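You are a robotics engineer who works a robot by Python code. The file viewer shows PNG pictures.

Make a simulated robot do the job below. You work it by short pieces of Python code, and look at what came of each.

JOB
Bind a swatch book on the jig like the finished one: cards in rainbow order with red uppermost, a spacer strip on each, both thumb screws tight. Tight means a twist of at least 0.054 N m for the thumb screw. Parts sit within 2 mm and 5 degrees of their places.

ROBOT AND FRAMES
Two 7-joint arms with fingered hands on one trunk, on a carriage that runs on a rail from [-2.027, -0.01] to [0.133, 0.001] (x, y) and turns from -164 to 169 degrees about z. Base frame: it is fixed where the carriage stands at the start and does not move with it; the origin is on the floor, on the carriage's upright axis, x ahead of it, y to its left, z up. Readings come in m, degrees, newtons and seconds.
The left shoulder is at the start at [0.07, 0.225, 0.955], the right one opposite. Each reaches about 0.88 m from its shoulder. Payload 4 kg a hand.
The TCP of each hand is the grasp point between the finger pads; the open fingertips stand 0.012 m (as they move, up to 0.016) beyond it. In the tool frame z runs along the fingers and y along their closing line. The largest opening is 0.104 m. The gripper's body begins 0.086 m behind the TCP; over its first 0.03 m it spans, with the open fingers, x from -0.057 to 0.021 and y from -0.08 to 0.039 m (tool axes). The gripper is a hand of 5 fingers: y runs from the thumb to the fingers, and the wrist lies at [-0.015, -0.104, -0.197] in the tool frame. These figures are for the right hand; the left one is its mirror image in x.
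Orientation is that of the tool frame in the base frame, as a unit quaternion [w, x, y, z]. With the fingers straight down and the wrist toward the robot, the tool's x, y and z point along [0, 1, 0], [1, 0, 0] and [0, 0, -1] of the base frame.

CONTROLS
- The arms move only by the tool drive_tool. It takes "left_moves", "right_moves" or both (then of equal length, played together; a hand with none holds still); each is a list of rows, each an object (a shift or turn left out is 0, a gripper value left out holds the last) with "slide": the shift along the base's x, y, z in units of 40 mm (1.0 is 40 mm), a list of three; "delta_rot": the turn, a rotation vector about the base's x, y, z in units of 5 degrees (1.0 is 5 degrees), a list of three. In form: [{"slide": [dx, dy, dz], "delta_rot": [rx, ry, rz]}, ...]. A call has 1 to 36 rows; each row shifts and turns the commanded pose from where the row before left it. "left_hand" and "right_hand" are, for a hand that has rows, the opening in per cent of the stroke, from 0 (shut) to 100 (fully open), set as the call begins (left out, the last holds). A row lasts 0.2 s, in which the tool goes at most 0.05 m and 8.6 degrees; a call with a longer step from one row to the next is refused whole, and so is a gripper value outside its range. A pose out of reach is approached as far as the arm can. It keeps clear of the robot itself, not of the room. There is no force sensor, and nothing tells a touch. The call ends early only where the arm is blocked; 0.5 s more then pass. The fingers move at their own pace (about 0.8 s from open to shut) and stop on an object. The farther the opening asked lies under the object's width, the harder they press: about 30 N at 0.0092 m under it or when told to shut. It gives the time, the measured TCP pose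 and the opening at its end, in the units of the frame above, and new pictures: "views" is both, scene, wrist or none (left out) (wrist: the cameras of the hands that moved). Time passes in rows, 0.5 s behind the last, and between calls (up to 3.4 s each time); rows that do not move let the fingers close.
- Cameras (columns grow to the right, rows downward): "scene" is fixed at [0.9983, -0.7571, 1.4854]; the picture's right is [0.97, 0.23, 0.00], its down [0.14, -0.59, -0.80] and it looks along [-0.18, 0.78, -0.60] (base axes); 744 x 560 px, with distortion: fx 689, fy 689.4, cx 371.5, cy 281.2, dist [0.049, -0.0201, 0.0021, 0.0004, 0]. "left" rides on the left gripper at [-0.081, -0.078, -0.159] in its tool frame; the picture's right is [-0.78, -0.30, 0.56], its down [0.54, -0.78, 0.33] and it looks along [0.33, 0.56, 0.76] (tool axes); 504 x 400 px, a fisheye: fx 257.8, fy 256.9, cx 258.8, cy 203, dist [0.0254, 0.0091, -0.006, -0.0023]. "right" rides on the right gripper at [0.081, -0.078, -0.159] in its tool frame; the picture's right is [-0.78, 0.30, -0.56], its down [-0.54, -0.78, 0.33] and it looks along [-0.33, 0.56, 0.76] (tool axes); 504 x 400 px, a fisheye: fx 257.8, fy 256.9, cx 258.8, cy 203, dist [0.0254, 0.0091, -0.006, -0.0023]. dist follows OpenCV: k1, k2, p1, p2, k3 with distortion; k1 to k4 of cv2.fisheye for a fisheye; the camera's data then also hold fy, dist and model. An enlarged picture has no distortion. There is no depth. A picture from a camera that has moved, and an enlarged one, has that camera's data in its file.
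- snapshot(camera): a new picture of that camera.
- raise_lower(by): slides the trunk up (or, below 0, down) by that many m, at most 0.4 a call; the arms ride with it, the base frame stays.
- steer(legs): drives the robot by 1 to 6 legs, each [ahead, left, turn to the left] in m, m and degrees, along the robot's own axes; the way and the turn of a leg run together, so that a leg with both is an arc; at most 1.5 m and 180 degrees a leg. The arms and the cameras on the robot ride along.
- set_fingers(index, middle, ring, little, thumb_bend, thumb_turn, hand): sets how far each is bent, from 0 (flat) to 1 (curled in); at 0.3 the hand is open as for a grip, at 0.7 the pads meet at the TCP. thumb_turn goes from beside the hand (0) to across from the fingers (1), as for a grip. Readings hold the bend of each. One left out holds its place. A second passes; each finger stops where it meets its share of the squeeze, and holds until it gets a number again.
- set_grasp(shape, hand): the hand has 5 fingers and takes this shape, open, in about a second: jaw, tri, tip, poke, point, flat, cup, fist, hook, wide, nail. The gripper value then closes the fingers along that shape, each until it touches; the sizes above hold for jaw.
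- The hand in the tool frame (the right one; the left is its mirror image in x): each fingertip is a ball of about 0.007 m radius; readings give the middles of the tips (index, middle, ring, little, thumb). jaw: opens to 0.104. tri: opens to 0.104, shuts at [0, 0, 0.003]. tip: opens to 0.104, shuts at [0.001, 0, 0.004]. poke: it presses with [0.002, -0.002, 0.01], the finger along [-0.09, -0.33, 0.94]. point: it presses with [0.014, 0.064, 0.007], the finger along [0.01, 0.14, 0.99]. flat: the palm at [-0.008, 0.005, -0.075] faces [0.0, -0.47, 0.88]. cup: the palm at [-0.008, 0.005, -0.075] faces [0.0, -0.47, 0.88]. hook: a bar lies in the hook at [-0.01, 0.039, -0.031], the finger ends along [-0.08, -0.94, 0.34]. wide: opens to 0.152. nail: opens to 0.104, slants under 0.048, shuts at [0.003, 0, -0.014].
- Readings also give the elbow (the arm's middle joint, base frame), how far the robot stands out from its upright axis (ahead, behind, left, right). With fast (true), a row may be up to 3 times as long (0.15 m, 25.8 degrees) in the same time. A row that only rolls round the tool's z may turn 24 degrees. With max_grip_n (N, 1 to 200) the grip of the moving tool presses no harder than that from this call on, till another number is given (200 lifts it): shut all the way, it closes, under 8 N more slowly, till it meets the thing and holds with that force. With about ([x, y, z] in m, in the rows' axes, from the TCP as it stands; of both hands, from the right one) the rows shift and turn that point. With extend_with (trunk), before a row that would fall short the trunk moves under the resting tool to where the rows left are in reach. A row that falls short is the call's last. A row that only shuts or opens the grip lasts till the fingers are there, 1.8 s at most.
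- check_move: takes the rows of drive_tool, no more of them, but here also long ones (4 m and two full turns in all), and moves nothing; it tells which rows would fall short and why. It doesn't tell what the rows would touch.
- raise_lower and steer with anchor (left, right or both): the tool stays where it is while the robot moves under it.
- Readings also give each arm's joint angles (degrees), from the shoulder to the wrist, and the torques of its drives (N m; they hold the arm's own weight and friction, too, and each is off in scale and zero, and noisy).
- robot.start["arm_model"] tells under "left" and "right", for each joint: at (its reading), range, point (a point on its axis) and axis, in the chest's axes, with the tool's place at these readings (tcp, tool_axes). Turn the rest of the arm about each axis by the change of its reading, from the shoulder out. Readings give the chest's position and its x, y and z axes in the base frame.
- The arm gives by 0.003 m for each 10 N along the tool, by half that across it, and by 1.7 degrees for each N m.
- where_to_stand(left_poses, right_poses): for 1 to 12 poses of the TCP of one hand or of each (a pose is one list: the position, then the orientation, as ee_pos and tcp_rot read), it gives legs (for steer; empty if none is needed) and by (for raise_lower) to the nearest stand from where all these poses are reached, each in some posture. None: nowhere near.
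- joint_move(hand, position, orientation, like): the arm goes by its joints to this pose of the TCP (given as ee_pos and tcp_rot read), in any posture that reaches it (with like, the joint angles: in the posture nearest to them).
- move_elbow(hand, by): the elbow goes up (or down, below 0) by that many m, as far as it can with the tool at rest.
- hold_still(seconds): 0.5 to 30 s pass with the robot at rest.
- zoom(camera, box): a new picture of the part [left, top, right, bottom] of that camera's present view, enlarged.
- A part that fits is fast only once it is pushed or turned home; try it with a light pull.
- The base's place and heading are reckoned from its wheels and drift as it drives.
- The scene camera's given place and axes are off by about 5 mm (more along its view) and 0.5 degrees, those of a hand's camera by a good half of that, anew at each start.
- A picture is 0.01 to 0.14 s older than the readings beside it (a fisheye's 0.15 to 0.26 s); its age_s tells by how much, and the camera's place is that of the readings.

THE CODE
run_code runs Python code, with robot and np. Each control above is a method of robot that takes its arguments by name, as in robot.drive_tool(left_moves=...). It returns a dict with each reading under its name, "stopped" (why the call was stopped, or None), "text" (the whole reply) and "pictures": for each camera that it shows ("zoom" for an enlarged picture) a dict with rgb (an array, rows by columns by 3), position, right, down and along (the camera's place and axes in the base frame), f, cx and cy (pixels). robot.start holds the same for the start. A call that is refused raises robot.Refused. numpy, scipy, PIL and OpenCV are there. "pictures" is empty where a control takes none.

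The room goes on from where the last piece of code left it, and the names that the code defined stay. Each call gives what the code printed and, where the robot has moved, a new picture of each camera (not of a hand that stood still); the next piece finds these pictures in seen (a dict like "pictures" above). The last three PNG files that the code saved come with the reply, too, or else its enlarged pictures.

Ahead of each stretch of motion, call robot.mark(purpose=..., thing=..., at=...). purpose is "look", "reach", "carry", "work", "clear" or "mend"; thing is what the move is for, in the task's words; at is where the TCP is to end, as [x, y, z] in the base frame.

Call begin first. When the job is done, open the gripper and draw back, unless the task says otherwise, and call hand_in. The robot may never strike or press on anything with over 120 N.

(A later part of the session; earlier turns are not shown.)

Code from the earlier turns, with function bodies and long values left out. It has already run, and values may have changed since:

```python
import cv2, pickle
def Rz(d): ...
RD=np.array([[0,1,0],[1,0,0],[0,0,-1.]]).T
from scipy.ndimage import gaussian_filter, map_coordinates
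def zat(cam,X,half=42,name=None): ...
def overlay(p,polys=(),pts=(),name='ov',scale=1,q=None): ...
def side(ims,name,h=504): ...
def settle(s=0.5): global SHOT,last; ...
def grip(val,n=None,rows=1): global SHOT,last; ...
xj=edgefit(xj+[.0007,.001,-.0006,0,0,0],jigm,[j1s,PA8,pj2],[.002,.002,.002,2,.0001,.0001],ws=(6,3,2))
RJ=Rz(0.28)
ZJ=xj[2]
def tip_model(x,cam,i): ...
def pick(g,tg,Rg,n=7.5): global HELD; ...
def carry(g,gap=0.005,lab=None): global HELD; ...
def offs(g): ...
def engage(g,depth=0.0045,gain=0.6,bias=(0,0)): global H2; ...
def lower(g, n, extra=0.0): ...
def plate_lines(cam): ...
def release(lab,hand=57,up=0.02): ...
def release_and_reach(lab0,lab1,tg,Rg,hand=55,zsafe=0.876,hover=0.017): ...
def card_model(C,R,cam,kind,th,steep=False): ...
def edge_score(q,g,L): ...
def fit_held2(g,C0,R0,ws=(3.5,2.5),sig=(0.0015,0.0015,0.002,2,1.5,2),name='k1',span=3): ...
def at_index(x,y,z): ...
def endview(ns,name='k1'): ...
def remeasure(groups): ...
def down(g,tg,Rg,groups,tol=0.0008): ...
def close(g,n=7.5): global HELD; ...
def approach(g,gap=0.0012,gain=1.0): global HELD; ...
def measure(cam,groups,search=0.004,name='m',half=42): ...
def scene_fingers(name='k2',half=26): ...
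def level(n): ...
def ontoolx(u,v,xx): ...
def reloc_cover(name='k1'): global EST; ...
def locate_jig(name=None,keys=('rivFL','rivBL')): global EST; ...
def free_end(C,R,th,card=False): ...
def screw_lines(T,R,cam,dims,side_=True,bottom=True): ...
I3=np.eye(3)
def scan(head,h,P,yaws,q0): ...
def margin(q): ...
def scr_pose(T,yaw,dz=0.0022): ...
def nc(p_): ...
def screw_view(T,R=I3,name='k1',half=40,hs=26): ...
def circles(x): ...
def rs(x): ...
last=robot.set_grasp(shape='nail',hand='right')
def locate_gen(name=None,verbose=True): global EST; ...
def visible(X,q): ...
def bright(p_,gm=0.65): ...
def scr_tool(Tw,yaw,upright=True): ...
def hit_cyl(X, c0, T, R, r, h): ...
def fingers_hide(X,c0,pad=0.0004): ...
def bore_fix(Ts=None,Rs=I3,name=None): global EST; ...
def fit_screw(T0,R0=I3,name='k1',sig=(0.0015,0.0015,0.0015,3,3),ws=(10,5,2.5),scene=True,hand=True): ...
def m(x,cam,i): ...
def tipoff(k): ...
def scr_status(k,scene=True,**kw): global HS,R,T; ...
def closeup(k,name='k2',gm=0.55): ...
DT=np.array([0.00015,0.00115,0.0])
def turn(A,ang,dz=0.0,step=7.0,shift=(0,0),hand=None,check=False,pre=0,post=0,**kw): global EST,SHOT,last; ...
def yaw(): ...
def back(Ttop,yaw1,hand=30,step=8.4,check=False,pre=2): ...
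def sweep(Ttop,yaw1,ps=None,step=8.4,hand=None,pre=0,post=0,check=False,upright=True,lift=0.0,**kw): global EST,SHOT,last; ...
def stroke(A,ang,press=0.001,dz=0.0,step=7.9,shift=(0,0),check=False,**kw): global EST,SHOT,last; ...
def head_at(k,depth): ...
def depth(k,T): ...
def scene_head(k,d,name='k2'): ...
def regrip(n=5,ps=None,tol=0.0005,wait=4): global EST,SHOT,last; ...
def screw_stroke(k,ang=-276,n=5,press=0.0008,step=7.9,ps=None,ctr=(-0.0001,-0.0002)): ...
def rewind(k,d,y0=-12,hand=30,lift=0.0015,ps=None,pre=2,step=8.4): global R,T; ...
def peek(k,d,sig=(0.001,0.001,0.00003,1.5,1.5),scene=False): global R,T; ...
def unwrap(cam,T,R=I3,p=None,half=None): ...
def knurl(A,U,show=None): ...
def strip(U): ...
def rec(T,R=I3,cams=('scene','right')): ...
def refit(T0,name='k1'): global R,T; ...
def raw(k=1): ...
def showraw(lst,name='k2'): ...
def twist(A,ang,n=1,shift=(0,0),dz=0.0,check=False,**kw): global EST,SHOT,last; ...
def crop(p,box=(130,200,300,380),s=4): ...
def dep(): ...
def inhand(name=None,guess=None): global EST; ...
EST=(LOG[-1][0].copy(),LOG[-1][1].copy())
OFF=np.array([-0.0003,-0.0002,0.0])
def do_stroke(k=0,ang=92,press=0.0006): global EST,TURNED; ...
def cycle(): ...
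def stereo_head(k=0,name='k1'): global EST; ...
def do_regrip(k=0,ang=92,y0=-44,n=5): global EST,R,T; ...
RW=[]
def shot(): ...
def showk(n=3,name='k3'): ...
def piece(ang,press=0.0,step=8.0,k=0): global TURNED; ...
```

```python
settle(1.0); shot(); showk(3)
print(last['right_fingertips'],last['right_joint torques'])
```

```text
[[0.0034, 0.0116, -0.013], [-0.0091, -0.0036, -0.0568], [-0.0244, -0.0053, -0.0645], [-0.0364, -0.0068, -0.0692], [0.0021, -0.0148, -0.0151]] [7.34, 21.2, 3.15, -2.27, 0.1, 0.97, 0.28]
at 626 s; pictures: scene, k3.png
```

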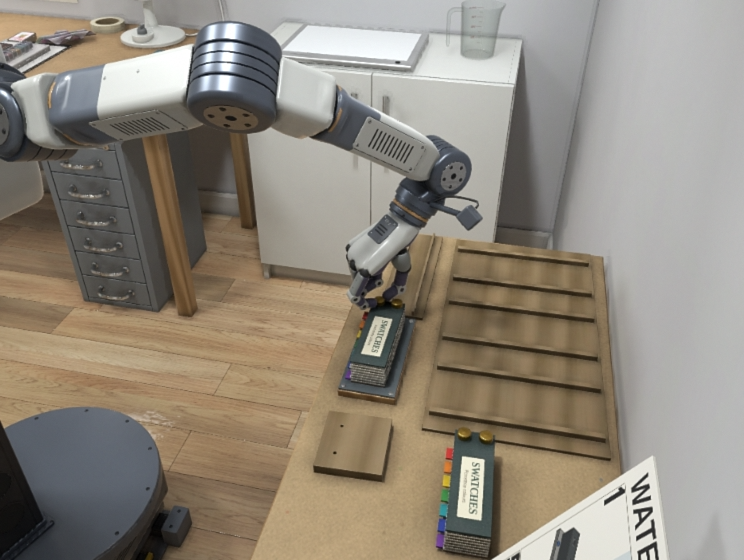

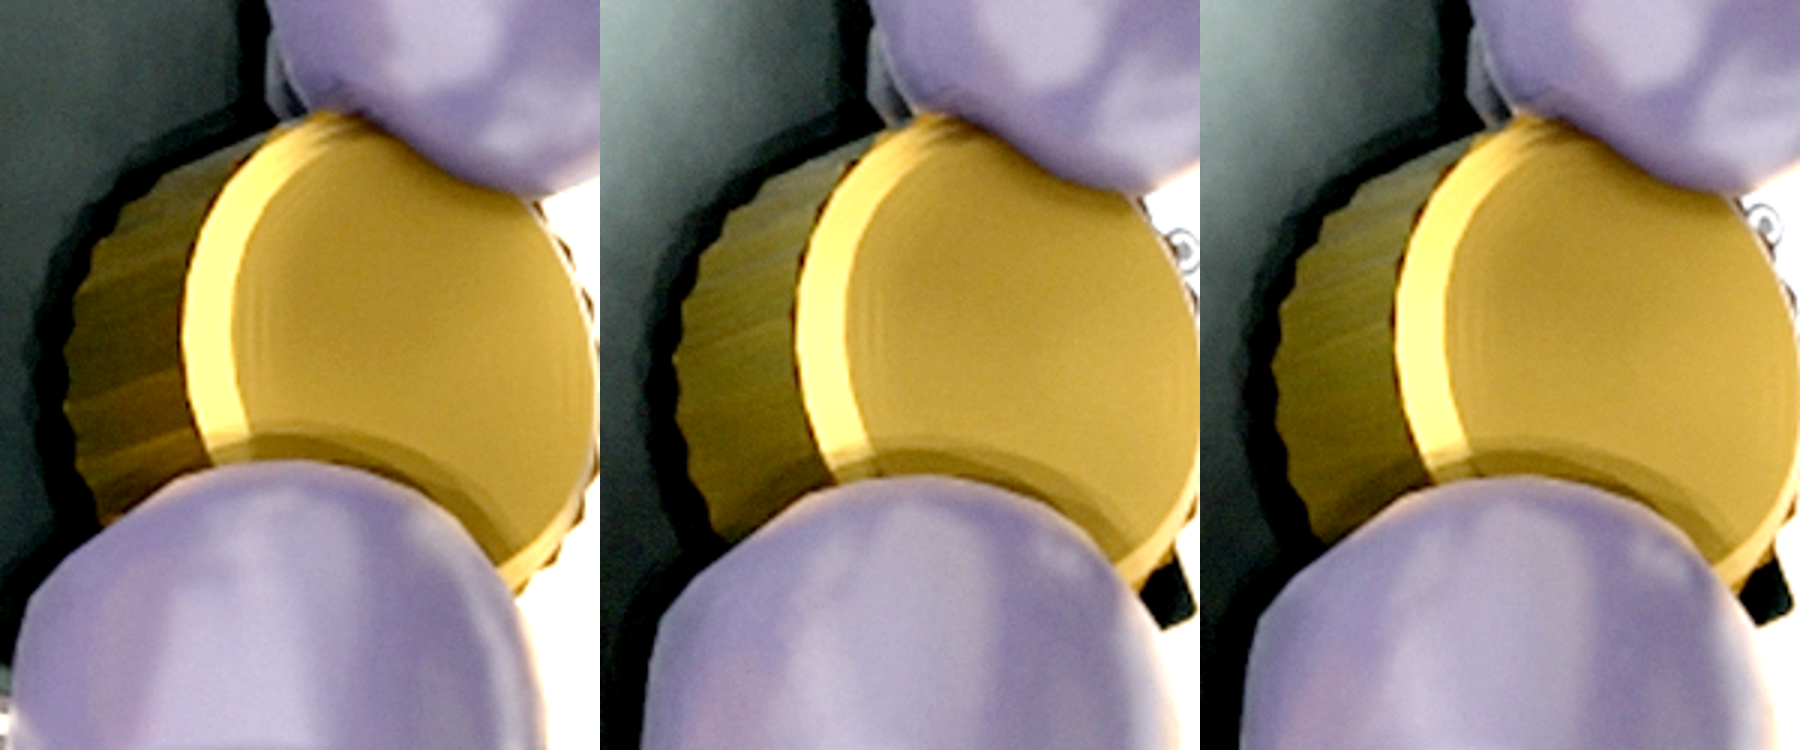

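```python
PS=np.array([0.0030,0.0002,-0.0152])
TURNED=1470
k=0; d=dep(); tg=head_at(k,d)+OFF
robot.mark(purpose="reach",thing="thumb screw",at=(tg+Rz(-44)@RD@(DT-PS)).round(4).tolist())
sweep(tg,-44,pre=1,hand=24,lift=0.0005); settle()
locate_gen(); T,R=fit_screw(head_at(k,d),I3,scene=False,sig=(0.0015,0.0015,0.00003,3,3),ws=(20,12,6,3),name='k1'); print(depth(0,T))
```

```text
ang 92.2 shift [-1.01  1.42  0.55] tilt fix [-0.32  0.24 -0.  ] end [0.8309 0.0285 0.8489]
t629.7 pos [0.8296 0.0283 0.8508] err mm [-0.4 -0.9  1.9] deg [-0.21 -0.09  0.16] w 0.0256 stopped None 
 q [-3.6, 127.0, -46.1, 113.1, -102.2, 57.4, -42.8] chest z 1.1048 tips [0.0016, 0.0199, -0.0137] [0.0021, -0.0206, -0.0146]
riv 1 corners 2 refine [-0.08  0.59  0.93] true-est mm [-1.   0.1  0.7] [-0.16  0.01  0.14] true-read [-0.6  1.  -1.3]
edges [(97, 102)] med 0.6
screw shift [-0.36 -0.4   0.  ] top in tool [  3.37   1.13 -14.5 ] axis lean x,y [-0.8 -0.5]
[-0.36 -0.4  -5.33]
at 630 s; pictures: scene, right, k1.png
```

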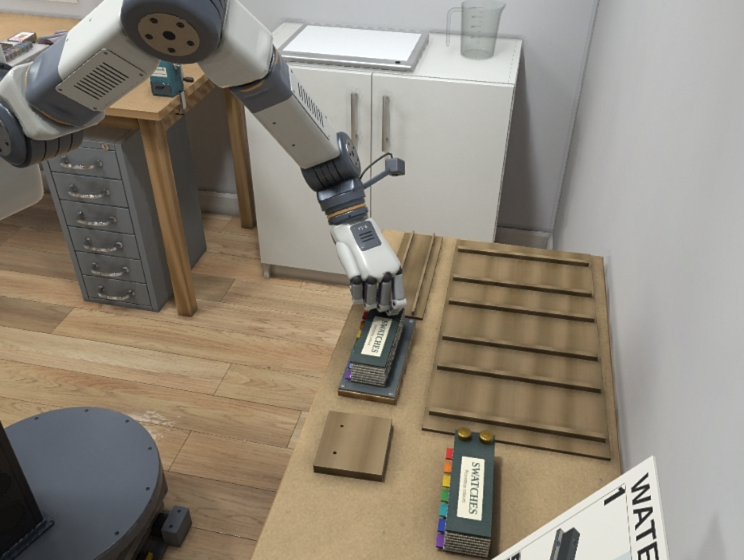

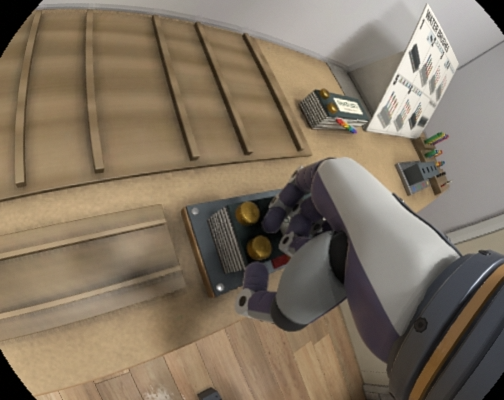

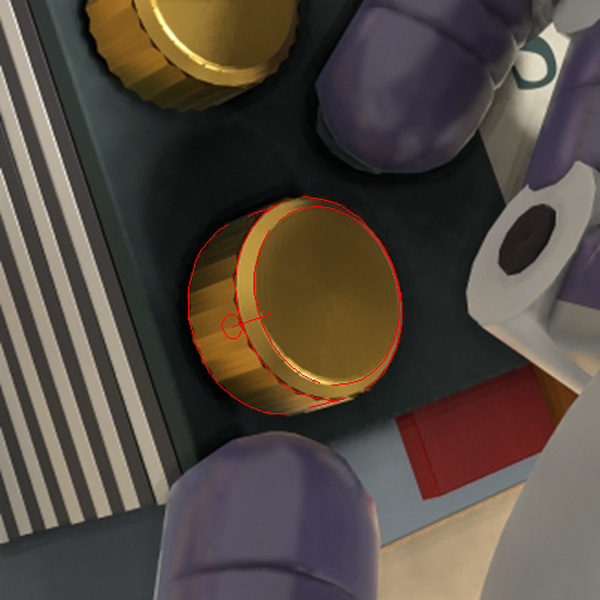

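```python
robot.mark(purpose="work",thing="thumb screw",at=(tg+Rz(-90)@RD@(DT-PS)).round(4).tolist())
regrip(5,ps=np.array([0.0032,0.0006,-0.0153]))
shot()
grip(0,10)
locate_gen(); T,R=fit_screw(head_at(k,d),I3,scene=False,sig=(0.0015,0.0015,0.00003,3,3),ws=(20,12,6,3),name='k1'); print(depth(0,T))
shot(); showk(2)
```

```text
regrip shift [ 0.5  -0.24 -0.8 ]
t632.0 pos [0.8299 0.0294 0.8492] err mm [0.4 0.4 0.4] deg [-0.01 -0.2  -0.09] w 0.0116 stopped None 
 q [-3.6, 126.9, -46.0, 113.1, -102.2, 57.5, -42.6] chest z 1.1048 tips [0.0031, 0.0121, -0.014] [0.0035, -0.0145, -0.0152]
t632.8 pos [0.83   0.0293 0.8493] err mm [0.5 0.3 0.5] deg [-0.01 -0.2  -0.09] w 0.0105 stopped None 
 q [-3.6, 126.9, -46.0, 113.1, -102.2, 57.5, -42.6] chest z 1.1048 tips [0.0025, 0.0121, -0.0129] [0.0035, -0.0145, -0.0152]
riv 1 corners 2 refine [-0.07  0.58  0.94] true-est mm [-0.5  0.   0.1] [-0.01  0.02 -0.07] true-read [-1.  -0.2 -0.4]
edges [(60, 102)] med 0.4
screw shift [ 0.26  0.57 -0.  ] top in tool [  4.67   0.76 -15.18] axis lean x,y [-1.2  0.7]
[ 0.26  0.57 -5.33]
at 633 s; pictures: scene, right, k1.png, k3.png
```

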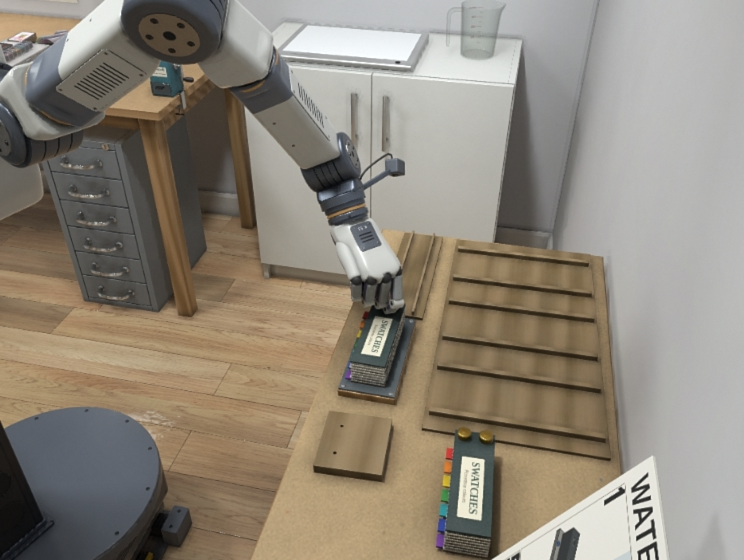

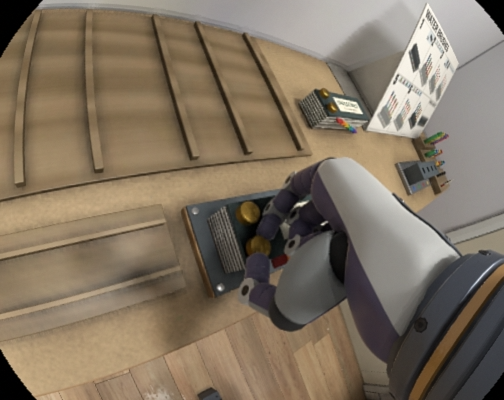

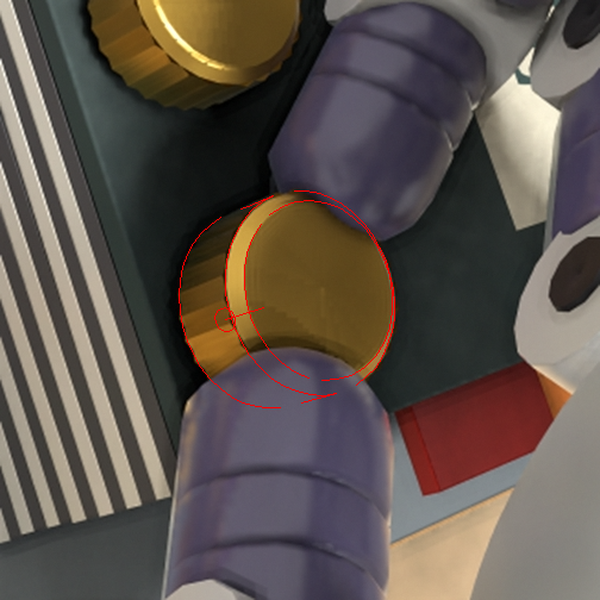

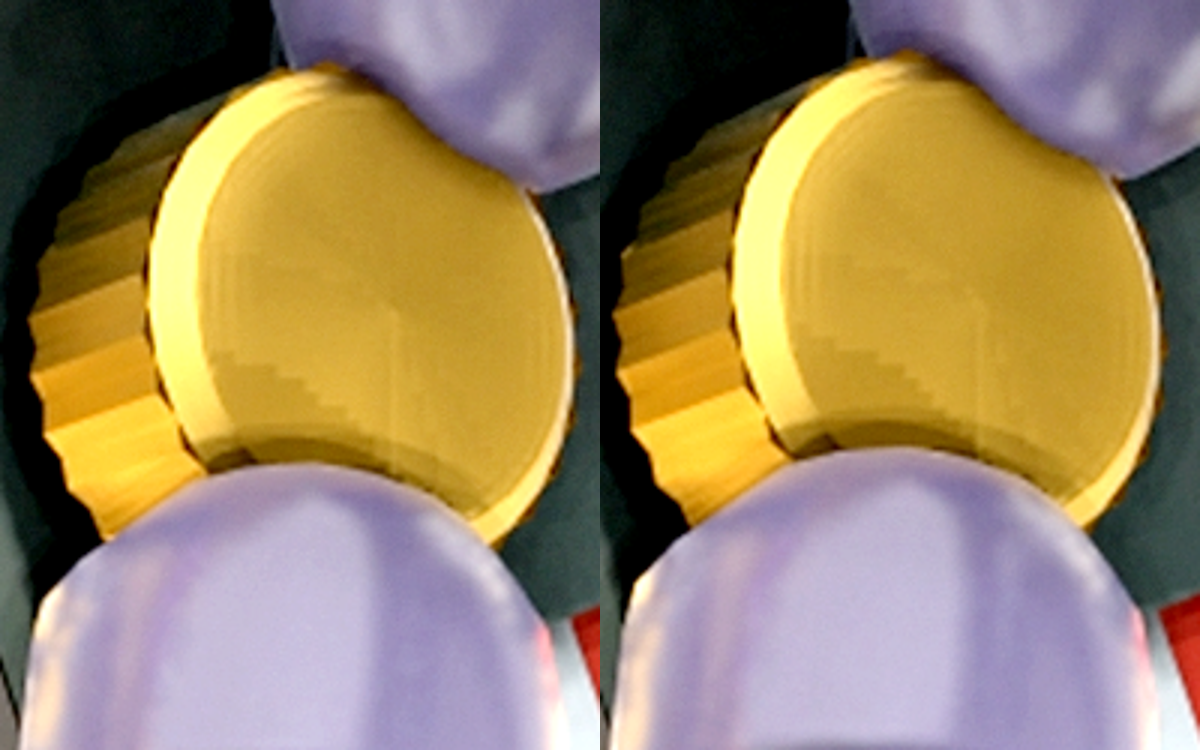

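```python
piece(13,press=0.0005,step=6.5); settle(); RW.pop(); shot(); showk(3)
```

```text
piece: t 633.7 yaw -56.9 turned 1483 w 0.0109 in tool [  3.11   0.52 -15.19] 61 tips [0.0025, 0.0121, -0.0129] [0.0007, -0.0144, -0.0151] tq [0.01, 0.79, 0.2]
at 634 s; pictures: scene, right, k3.png
```

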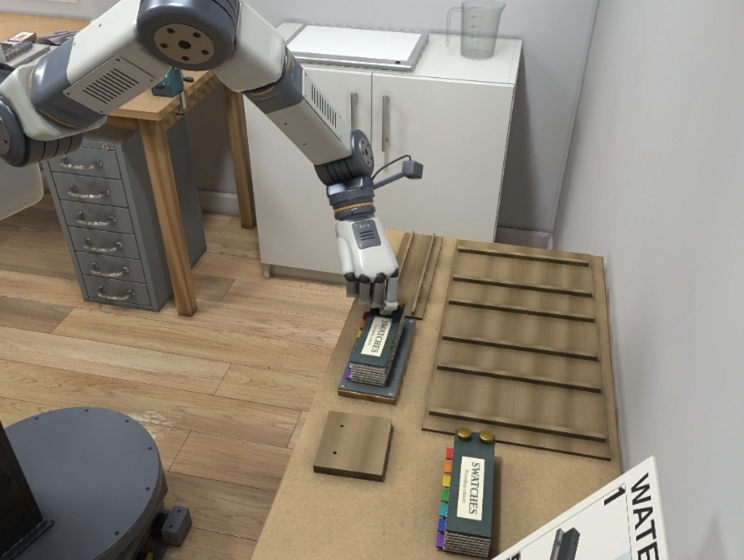

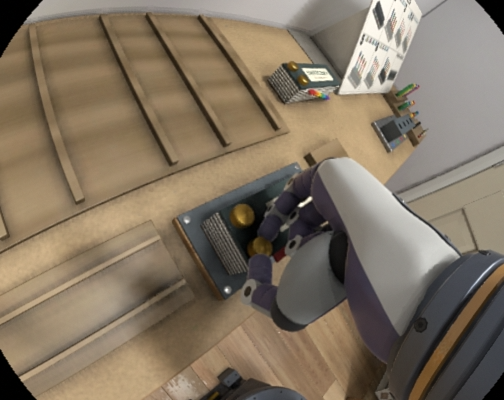

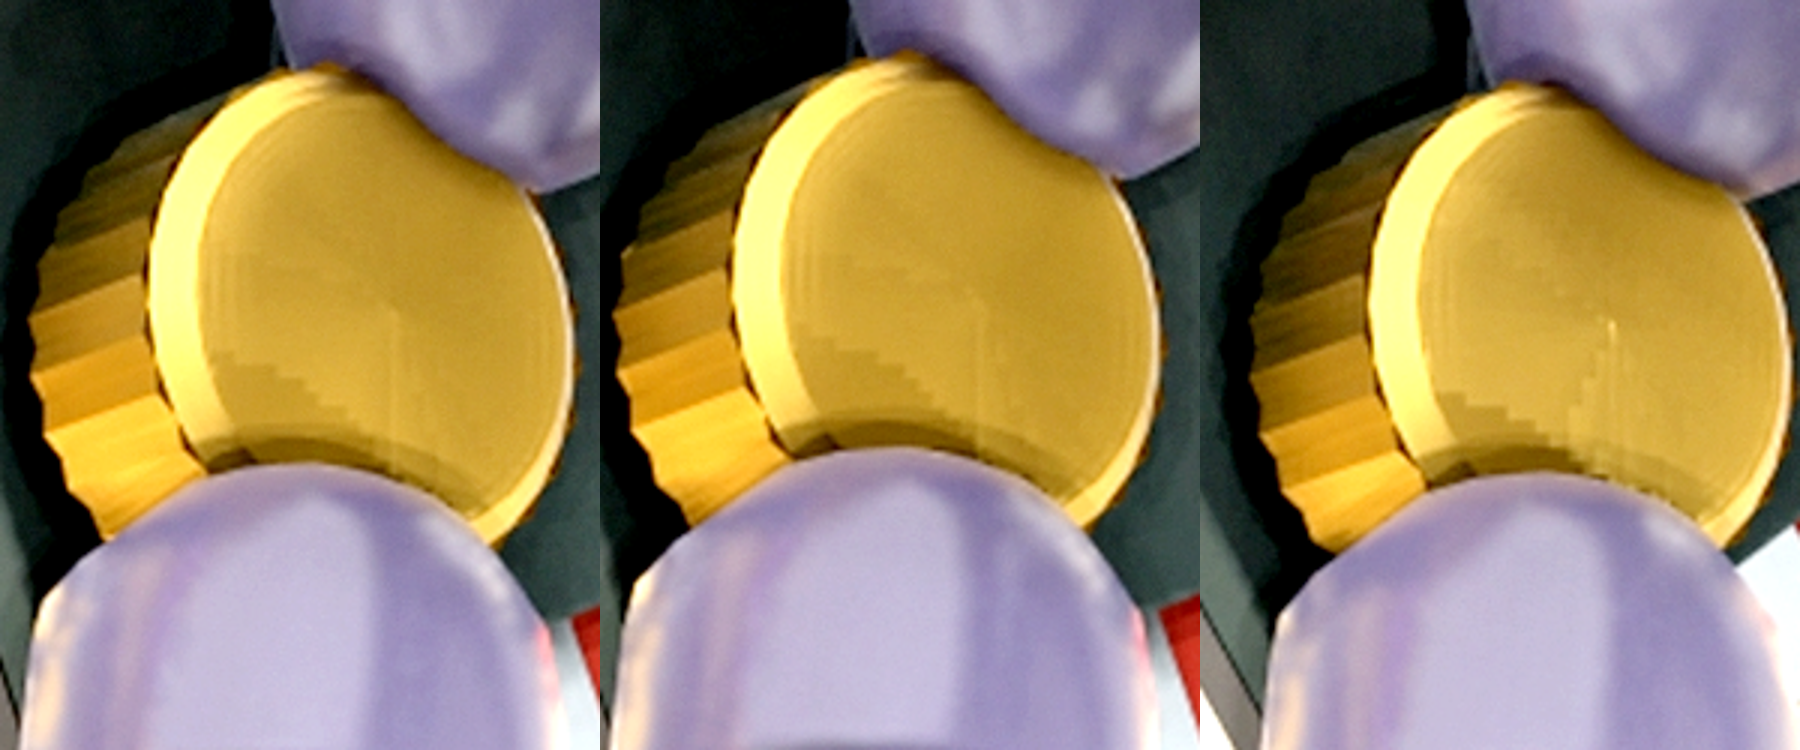

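```python
def head_now():
    global T
    h,ne=inhand(None,np.array([0.003,0.0005,-0.0152])); T=EST[0]+EST[1]@h
head_now()
piece(13,step=6.5); settle(); RW.pop(); shot(); showk(3)
```

```text
piece: t 635.0 yaw -69.9 turned 1496 w 0.0109 in tool [  3.8    0.43 -15.16] 58 tips [0.0025, 0.0121, -0.0129] [0.0006, -0.0137, -0.0153] tq [-0.05, 0.59, 0.37]
at 636 s; pictures: scene, right, k3.png
```

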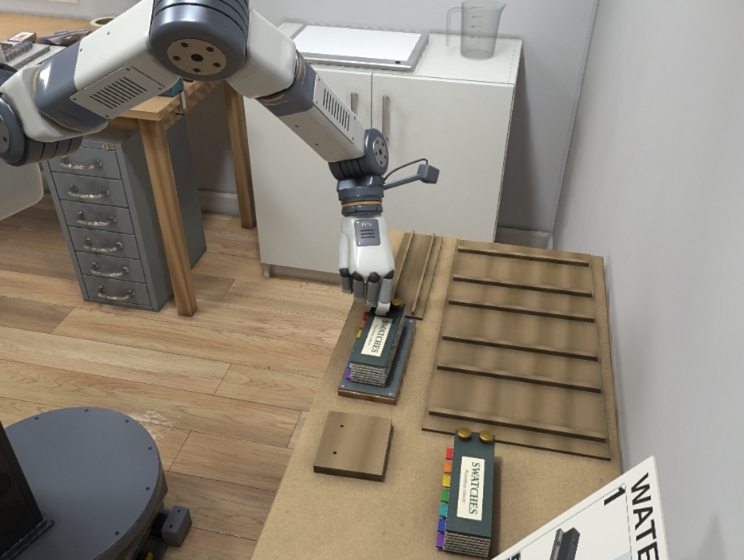

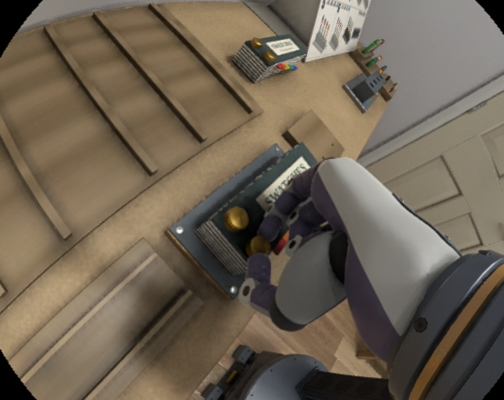

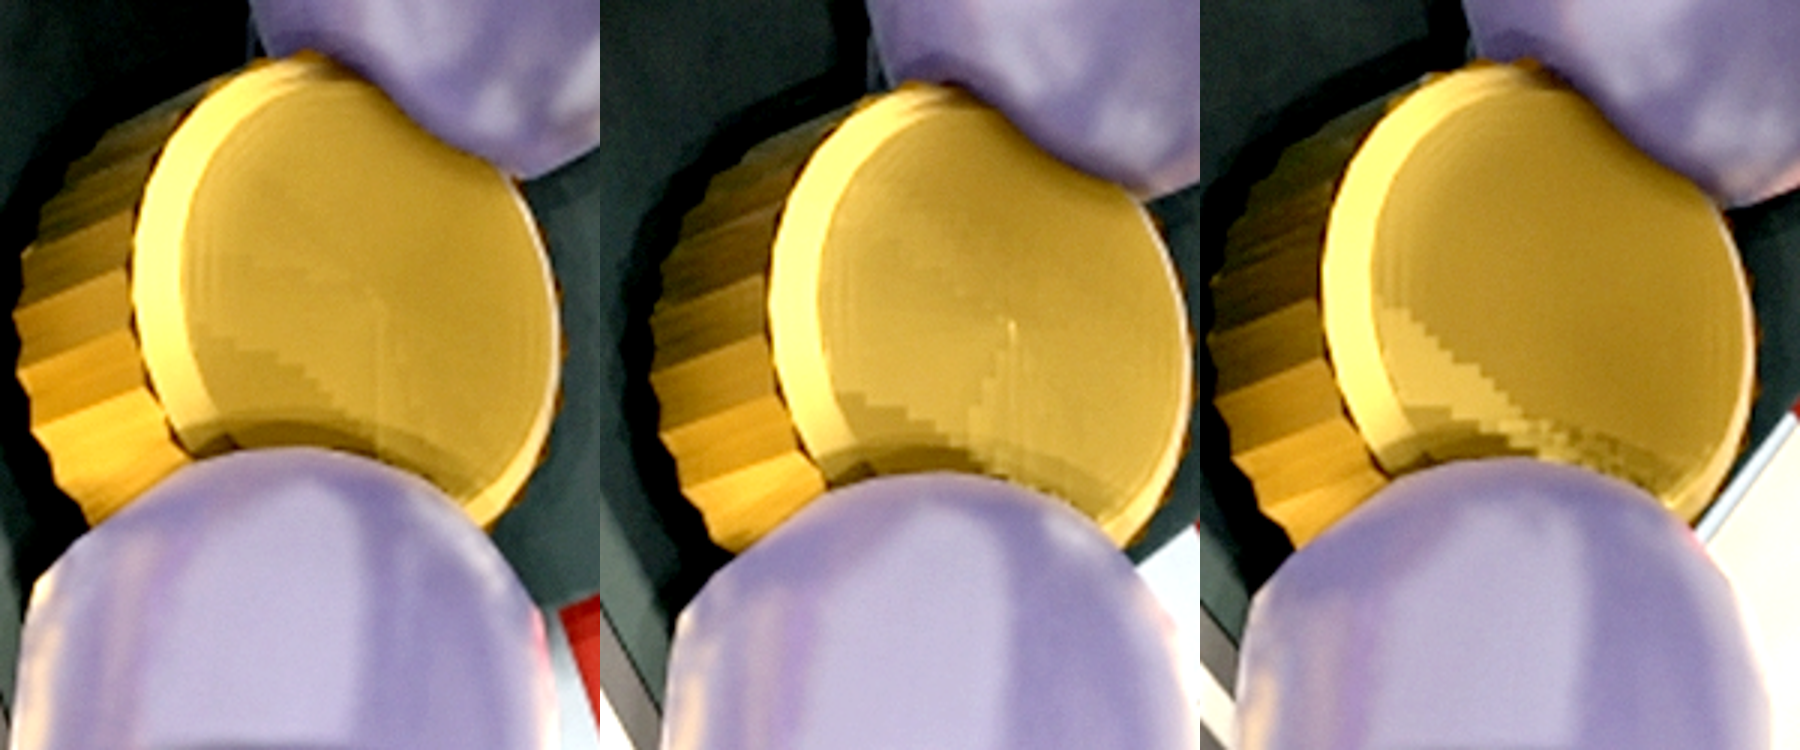

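```python
grip(0,20); settle(); shot(); showk(2)
print(last['right_fingertips'],last['right_width'],last['right_joint torques'])
```

```text
t636.3 pos [0.8298 0.0287 0.8478] err mm [ 1.6 -2.  -0.5] deg [-0.14 -0.49  0.33] w 0.01 stopped None 
 q [-9.5, 122.8, -36.8, 104.0, -86.3, 71.2, -32.5] chest z 1.1047 tips [0.0036, 0.0122, -0.0138] [0.0028, -0.0138, -0.0143]
[[0.0036, 0.0122, -0.0128], [-0.0084, -0.0016, -0.0575], [-0.0256, -0.0044, -0.0649], [-0.0375, -0.0053, -0.0706], [0.0028, -0.0138, -0.0143]] 0.01 [6.29, 18.0, 2.71, -1.73, -0.31, 0.57, 0.23]
at 637 s; pictures: scene, k3.png
```

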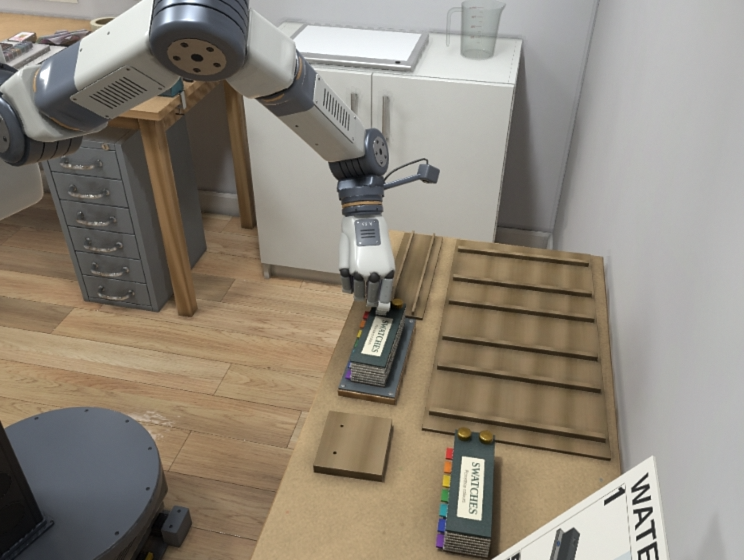

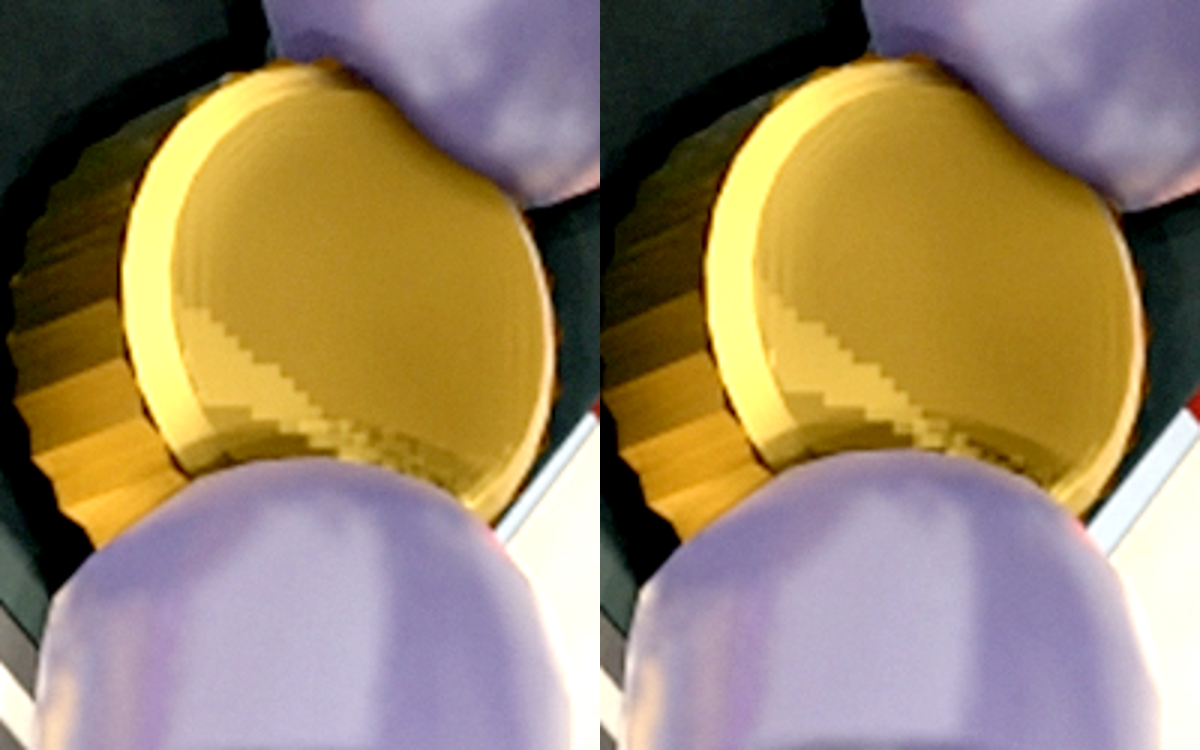

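```python
def reg(a,b,box,m=14):
    def g(p):
        x=gaussian_filter(np.sqrt(p['rgb'].astype(np.float32)+4),(1.2,1.2,0)); return np.sqrt((np.gradient(x,axis=0)**2+np.gradient(x,axis=1)**2).sum(2)).astype(np.float32)**0.6
    A_,B_=g(a),g(b); x0,y0,x1,y1=box
    r=cv2.matchTemplate(B_[y0-m:y1+m,x0-m:x1+m],A_[y0:y1,x0:x1],cv2.TM_CCOEFF_NORMED); j,i=np.unravel_index(r.argmax(),r.shape)
    def sub(v,i): return i+(0.5*(v[i-1]-v[i+1])/(v[i-1]-2*v[i]+v[i+1]) if 0<i<len(v)-1 else 0)
    return np.array([sub(r[j],i)-m,sub(r[:,i],j)-m])
def cmp(i=-2,j=-1):
    a,b=RW[i][1],RW[j][1]
    o={n:reg(a,b,bx) for n,bx in dict(thumb=(135,335,335,470),index=(205,40,365,165),ring=(168,185,225,285),rim=(285,228,330,300)).items()}
    print('  px',{n:v.round(1).tolist() for n,v in o.items()})
for i in range(-5,-1): cmp(i,i+1)
head_now()
piece(6,step=6); settle(); RW.pop(); shot(); cmp()
piece(6,step=6); settle(); RW.pop(); shot(); cmp()
def showk(n=3,name='k3'):
    side([crop(a[1],(115,150,315,400),3) for a in RW[-n:]],name,h=750)
showk(3)
```

```text
px {'thumb': [-3.1, -4.9], 'index': [-8.8, -4.4], 'ring': [-5.1, -3.8], 'rim': [-4.7, -4.1]}
  px {'thumb': [14.0, 8.9], 'index': [7.2, 8.7], 'ring': [12.3, 8.4], 'rim': [10.4, 9.3]}
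  px {'thumb': [-9.6, -4.7], 'index': [-0.8, 1.9], 'ring': [-14.0, -7.2], 'rim': [-12.3, -6.1]}
  px {'thumb': [-3.8, -3.8], 'index': [0.0, 1.0], 'ring': [-5.5, -0.9], 'rim': [-3.6, -0.2]}
  piece: t 637.5 yaw -75.9 turned 1502 w 0.0099 in tool [  5.15   0.13 -15.25] 60 tips [0.0036, 0.0122, -0.0128] [0.0024, -0.0145, -0.0153] tq [-0.07, 0.78, 0.27]
  px {'thumb': [3.6, 2.0], 'index': [-0.2, 0.2], 'ring': [2.7, 1.6], 'rim': [-1.3, -14.0]}
  piece: t 638.8 yaw -81.9 turned 1508 w 0.0099 in tool [  5.17   0.09 -15.27] 62 tips [0.0036, 0.0122, -0.0128] [0.0024, -0.0145, -0.0153] tq [-0.11, 0.84, 0.36]
  px {'thumb': [1.1, 0.5], 'index': [-0.1, 0.1], 'ring': [-0.8, 0.7], 'rim': [-0.4, -0.8]}
at 639 s; pictures: scene, right, k3.png
```

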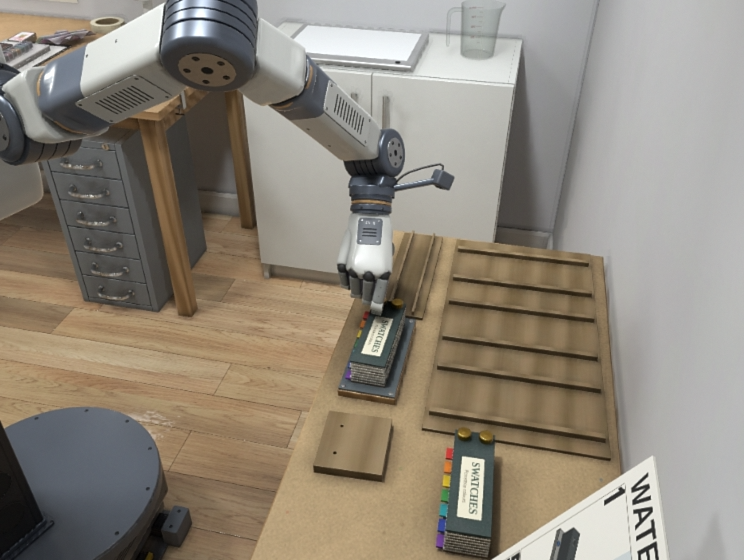

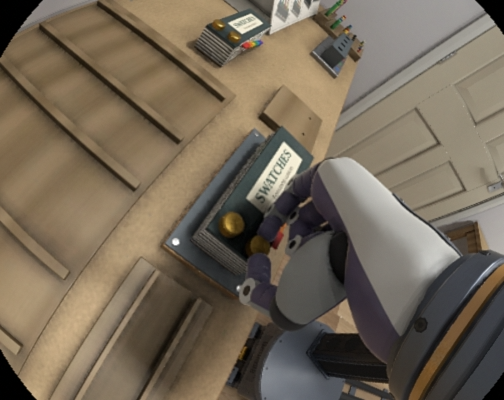

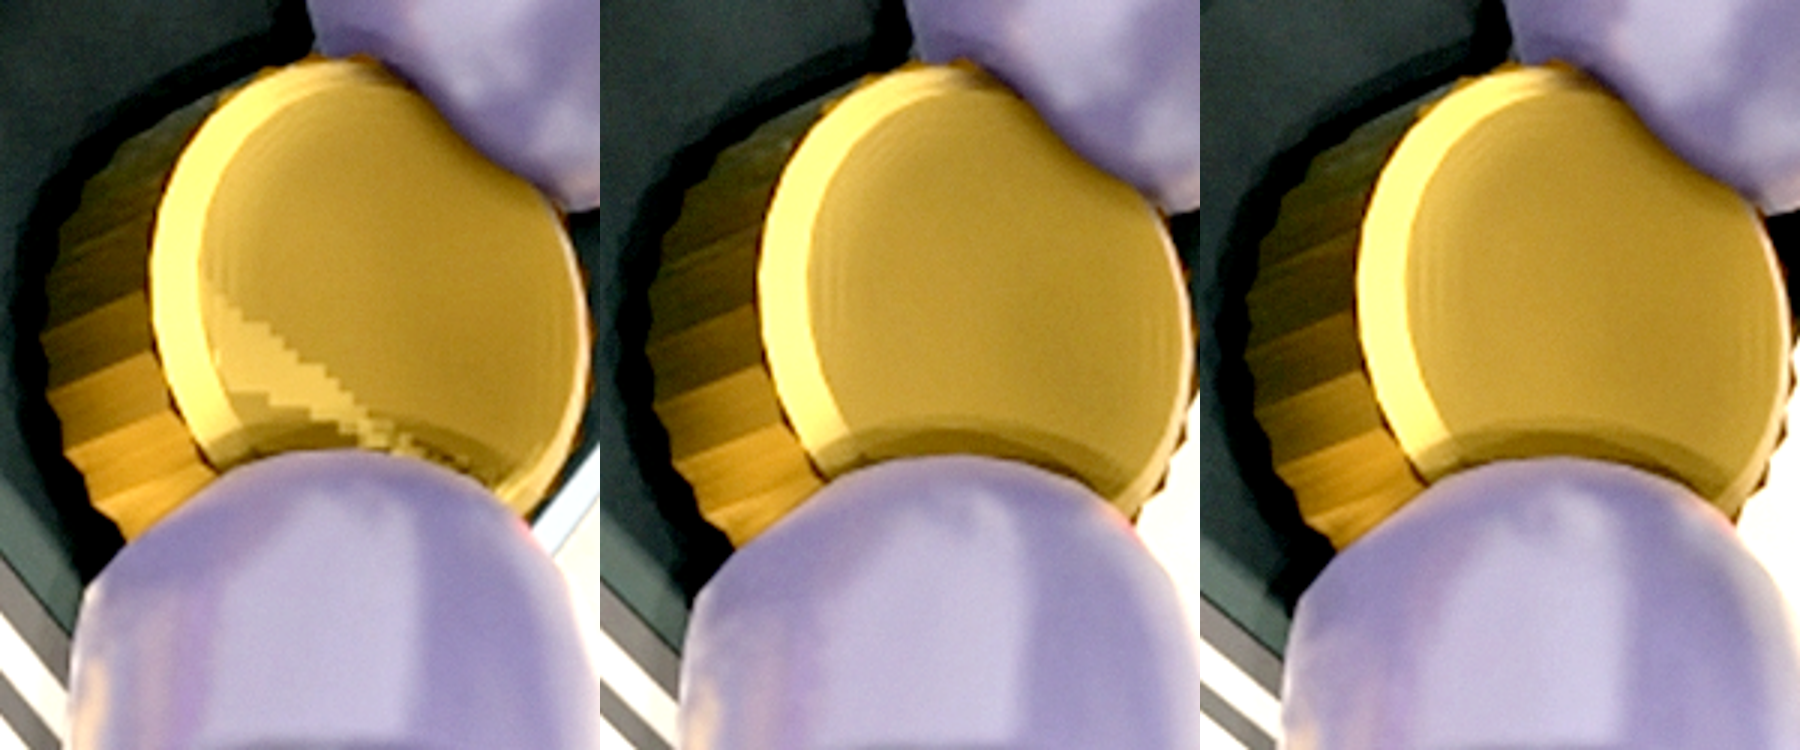

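```python
keep=EST; locate_gen(); 
a=zat('right',np.r_[xj[:2],ZJ]+[0.008,0.008,0.018],52); b=zat('scene',np.r_[xj[:2],ZJ]+[0.012,-0.005,0.024],24)
def box(z): return np.array([xj[:3]+RJ@[x_,y_,z] for x_,y_ in[(-0.024,0.01),(0.024,0.01),(0.024,-0.05)]])
L=[box(0),box(0.003),box(0.0364),box(0.0394)]
pa=dict(a); pa['rgb']=np.array(bright(a,0.6)); pb=dict(b); pb['rgb']=np.array(bright(b,0.6))
side([overlay(pa,L,name=None),overlay(pb,L,name=None)],'k1',h=800)
Tb,Rb=fit_screw(head_at(1,0.0054),I3,sig=(0.001,0.001,0.001,1,1),name='k2'); print('head B',depth(1,Tb))
Ta,Ra=fit_screw(head_at(0,0.0054),I3,scene=False,sig=(0.002,0.002,0.0001,2,2),ws=(24,12,6,3),name=None); print('head A',depth(0,Ta))
EST=keep
```

```text
riv 2 corners 2 refine [-0.11  0.16  0.09] true-est mm [ 0.7 -0.1  1.1] [ 0.15 -0.22  0.22] true-read [ 0.8  1.6 -1. ]
edges [(90, 102), (95, 102)] med 0.78
screw shift [ 0.38 -0.48  0.34] top in tool [ 29.67   4.85 -14.9 ] axis lean x,y [-0.3  0.3]
head B [ 0.38 -0.48 -5.06]
edges [(60, 102)] med 0.5
screw shift [1.19 0.42 0.02] top in tool [  4.81   0.46 -14.63] axis lean x,y [1.5 0.4]
head A [ 1.19  0.42 -5.38]
at 639 s; pictures: k1.png, k2.png
```

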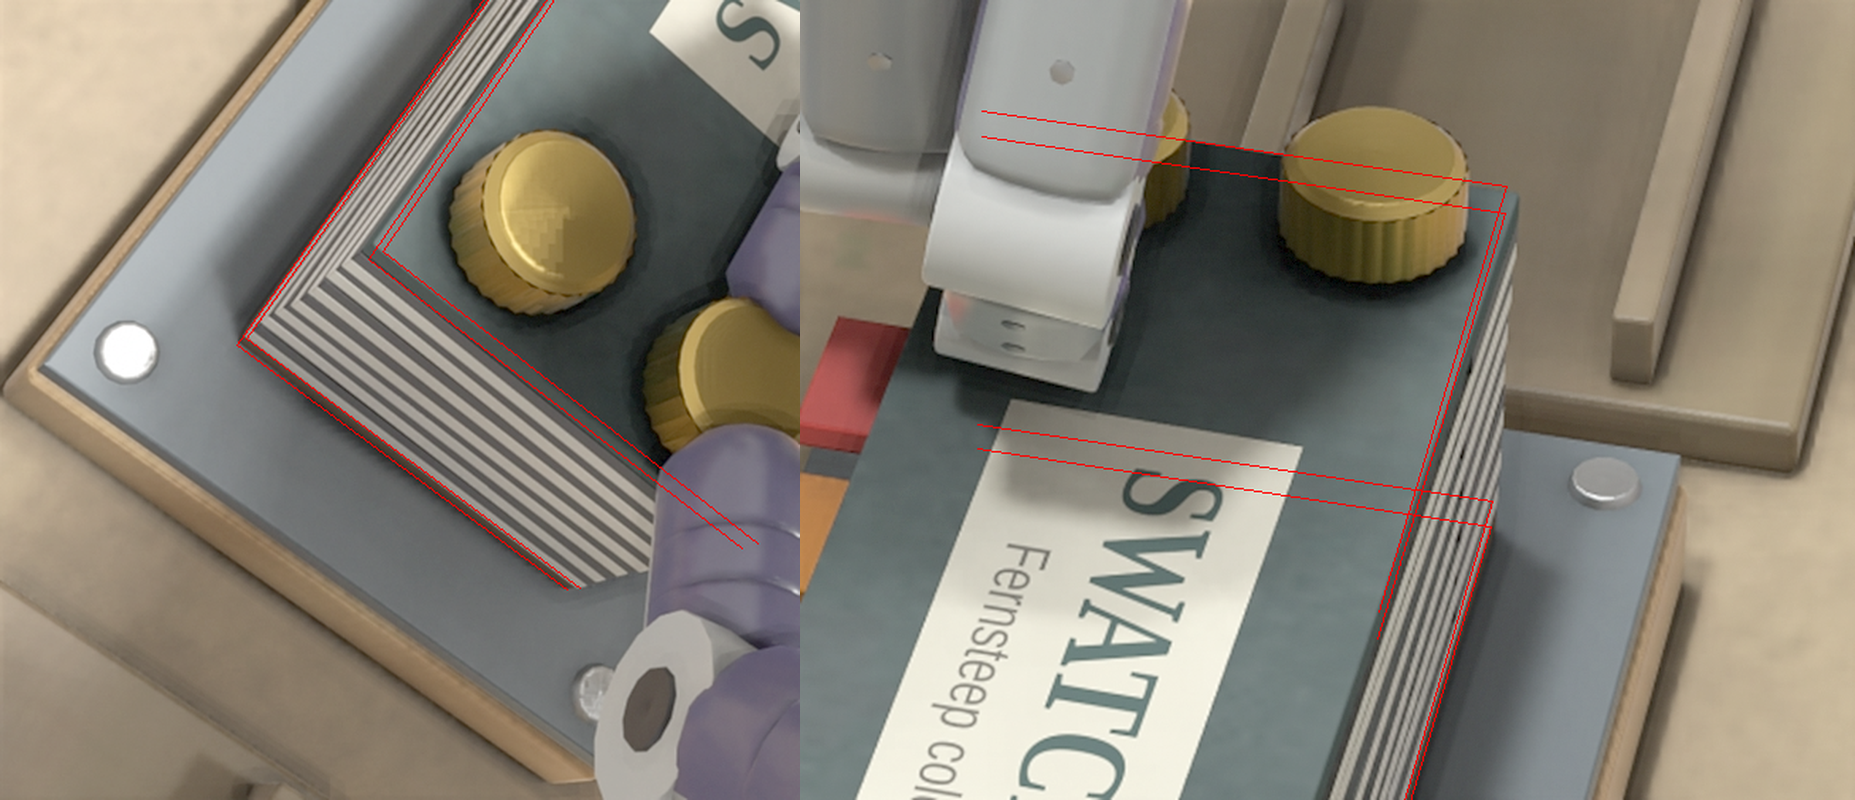

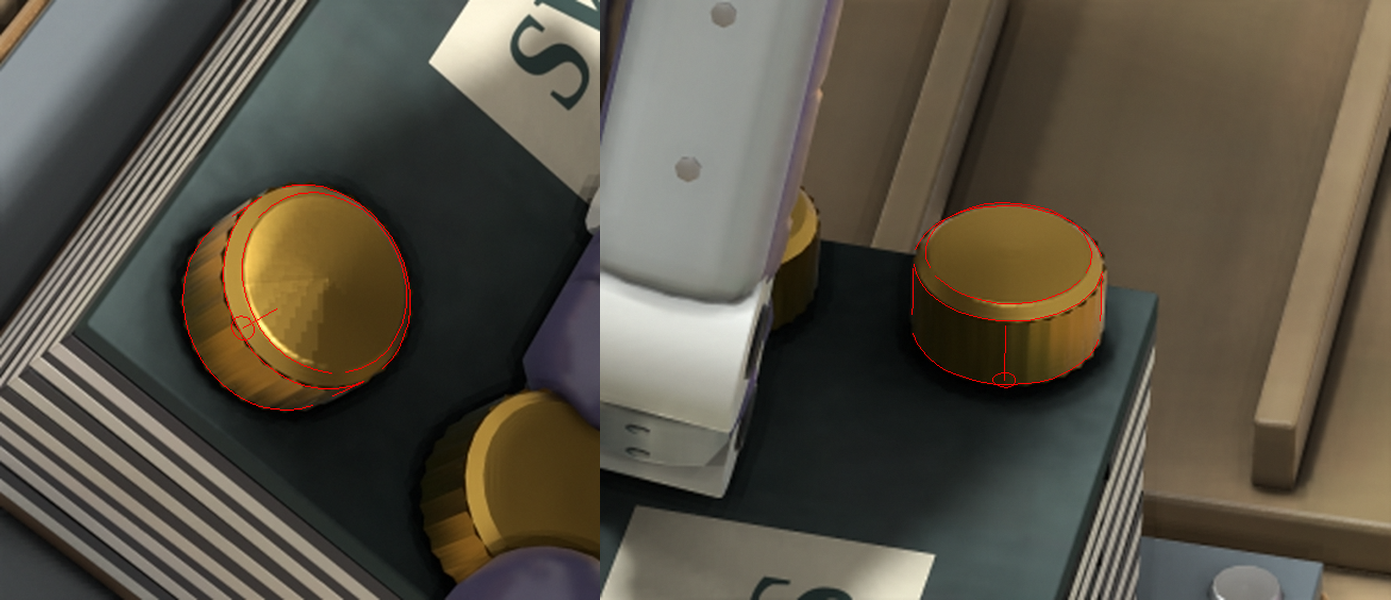

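```python
head_now()
piece(9,step=4.5); settle(); RW.pop(); shot(); cmp()
head_now()
piece(9,step=4.5); settle(); RW.pop(); shot(); cmp()
showk(3)
```

```text
piece: t 640.3 yaw -90.9 turned 1517 w 0.0096 in tool [  6.01  -0.23 -15.12] 64 tips [0.0036, 0.0122, -0.0128] [0.0024, -0.0145, -0.0153] tq [-0.37, 0.61, 0.2]
  px {'thumb': [1.3, 1.4], 'index': [-0.8, 1.8], 'ring': [-10.9, -1.0], 'rim': [-8.6, 0.3]}
  piece: t 641.9 yaw -99.9 turned 1526 w 0.0092 in tool [  6.74  -0.41 -15.07] 63 tips [0.0036, 0.0111, -0.0147] [0.0024, -0.0145, -0.0153] tq [-0.01, 0.68, 0.36]
  px {'thumb': [-3.8, -0.6], 'index': [-1.2, 2.9], 'ring': [-14.0, -5.3], 'rim': [-12.9, -4.8]}
at 643 s; pictures: scene, right, k3.png
```

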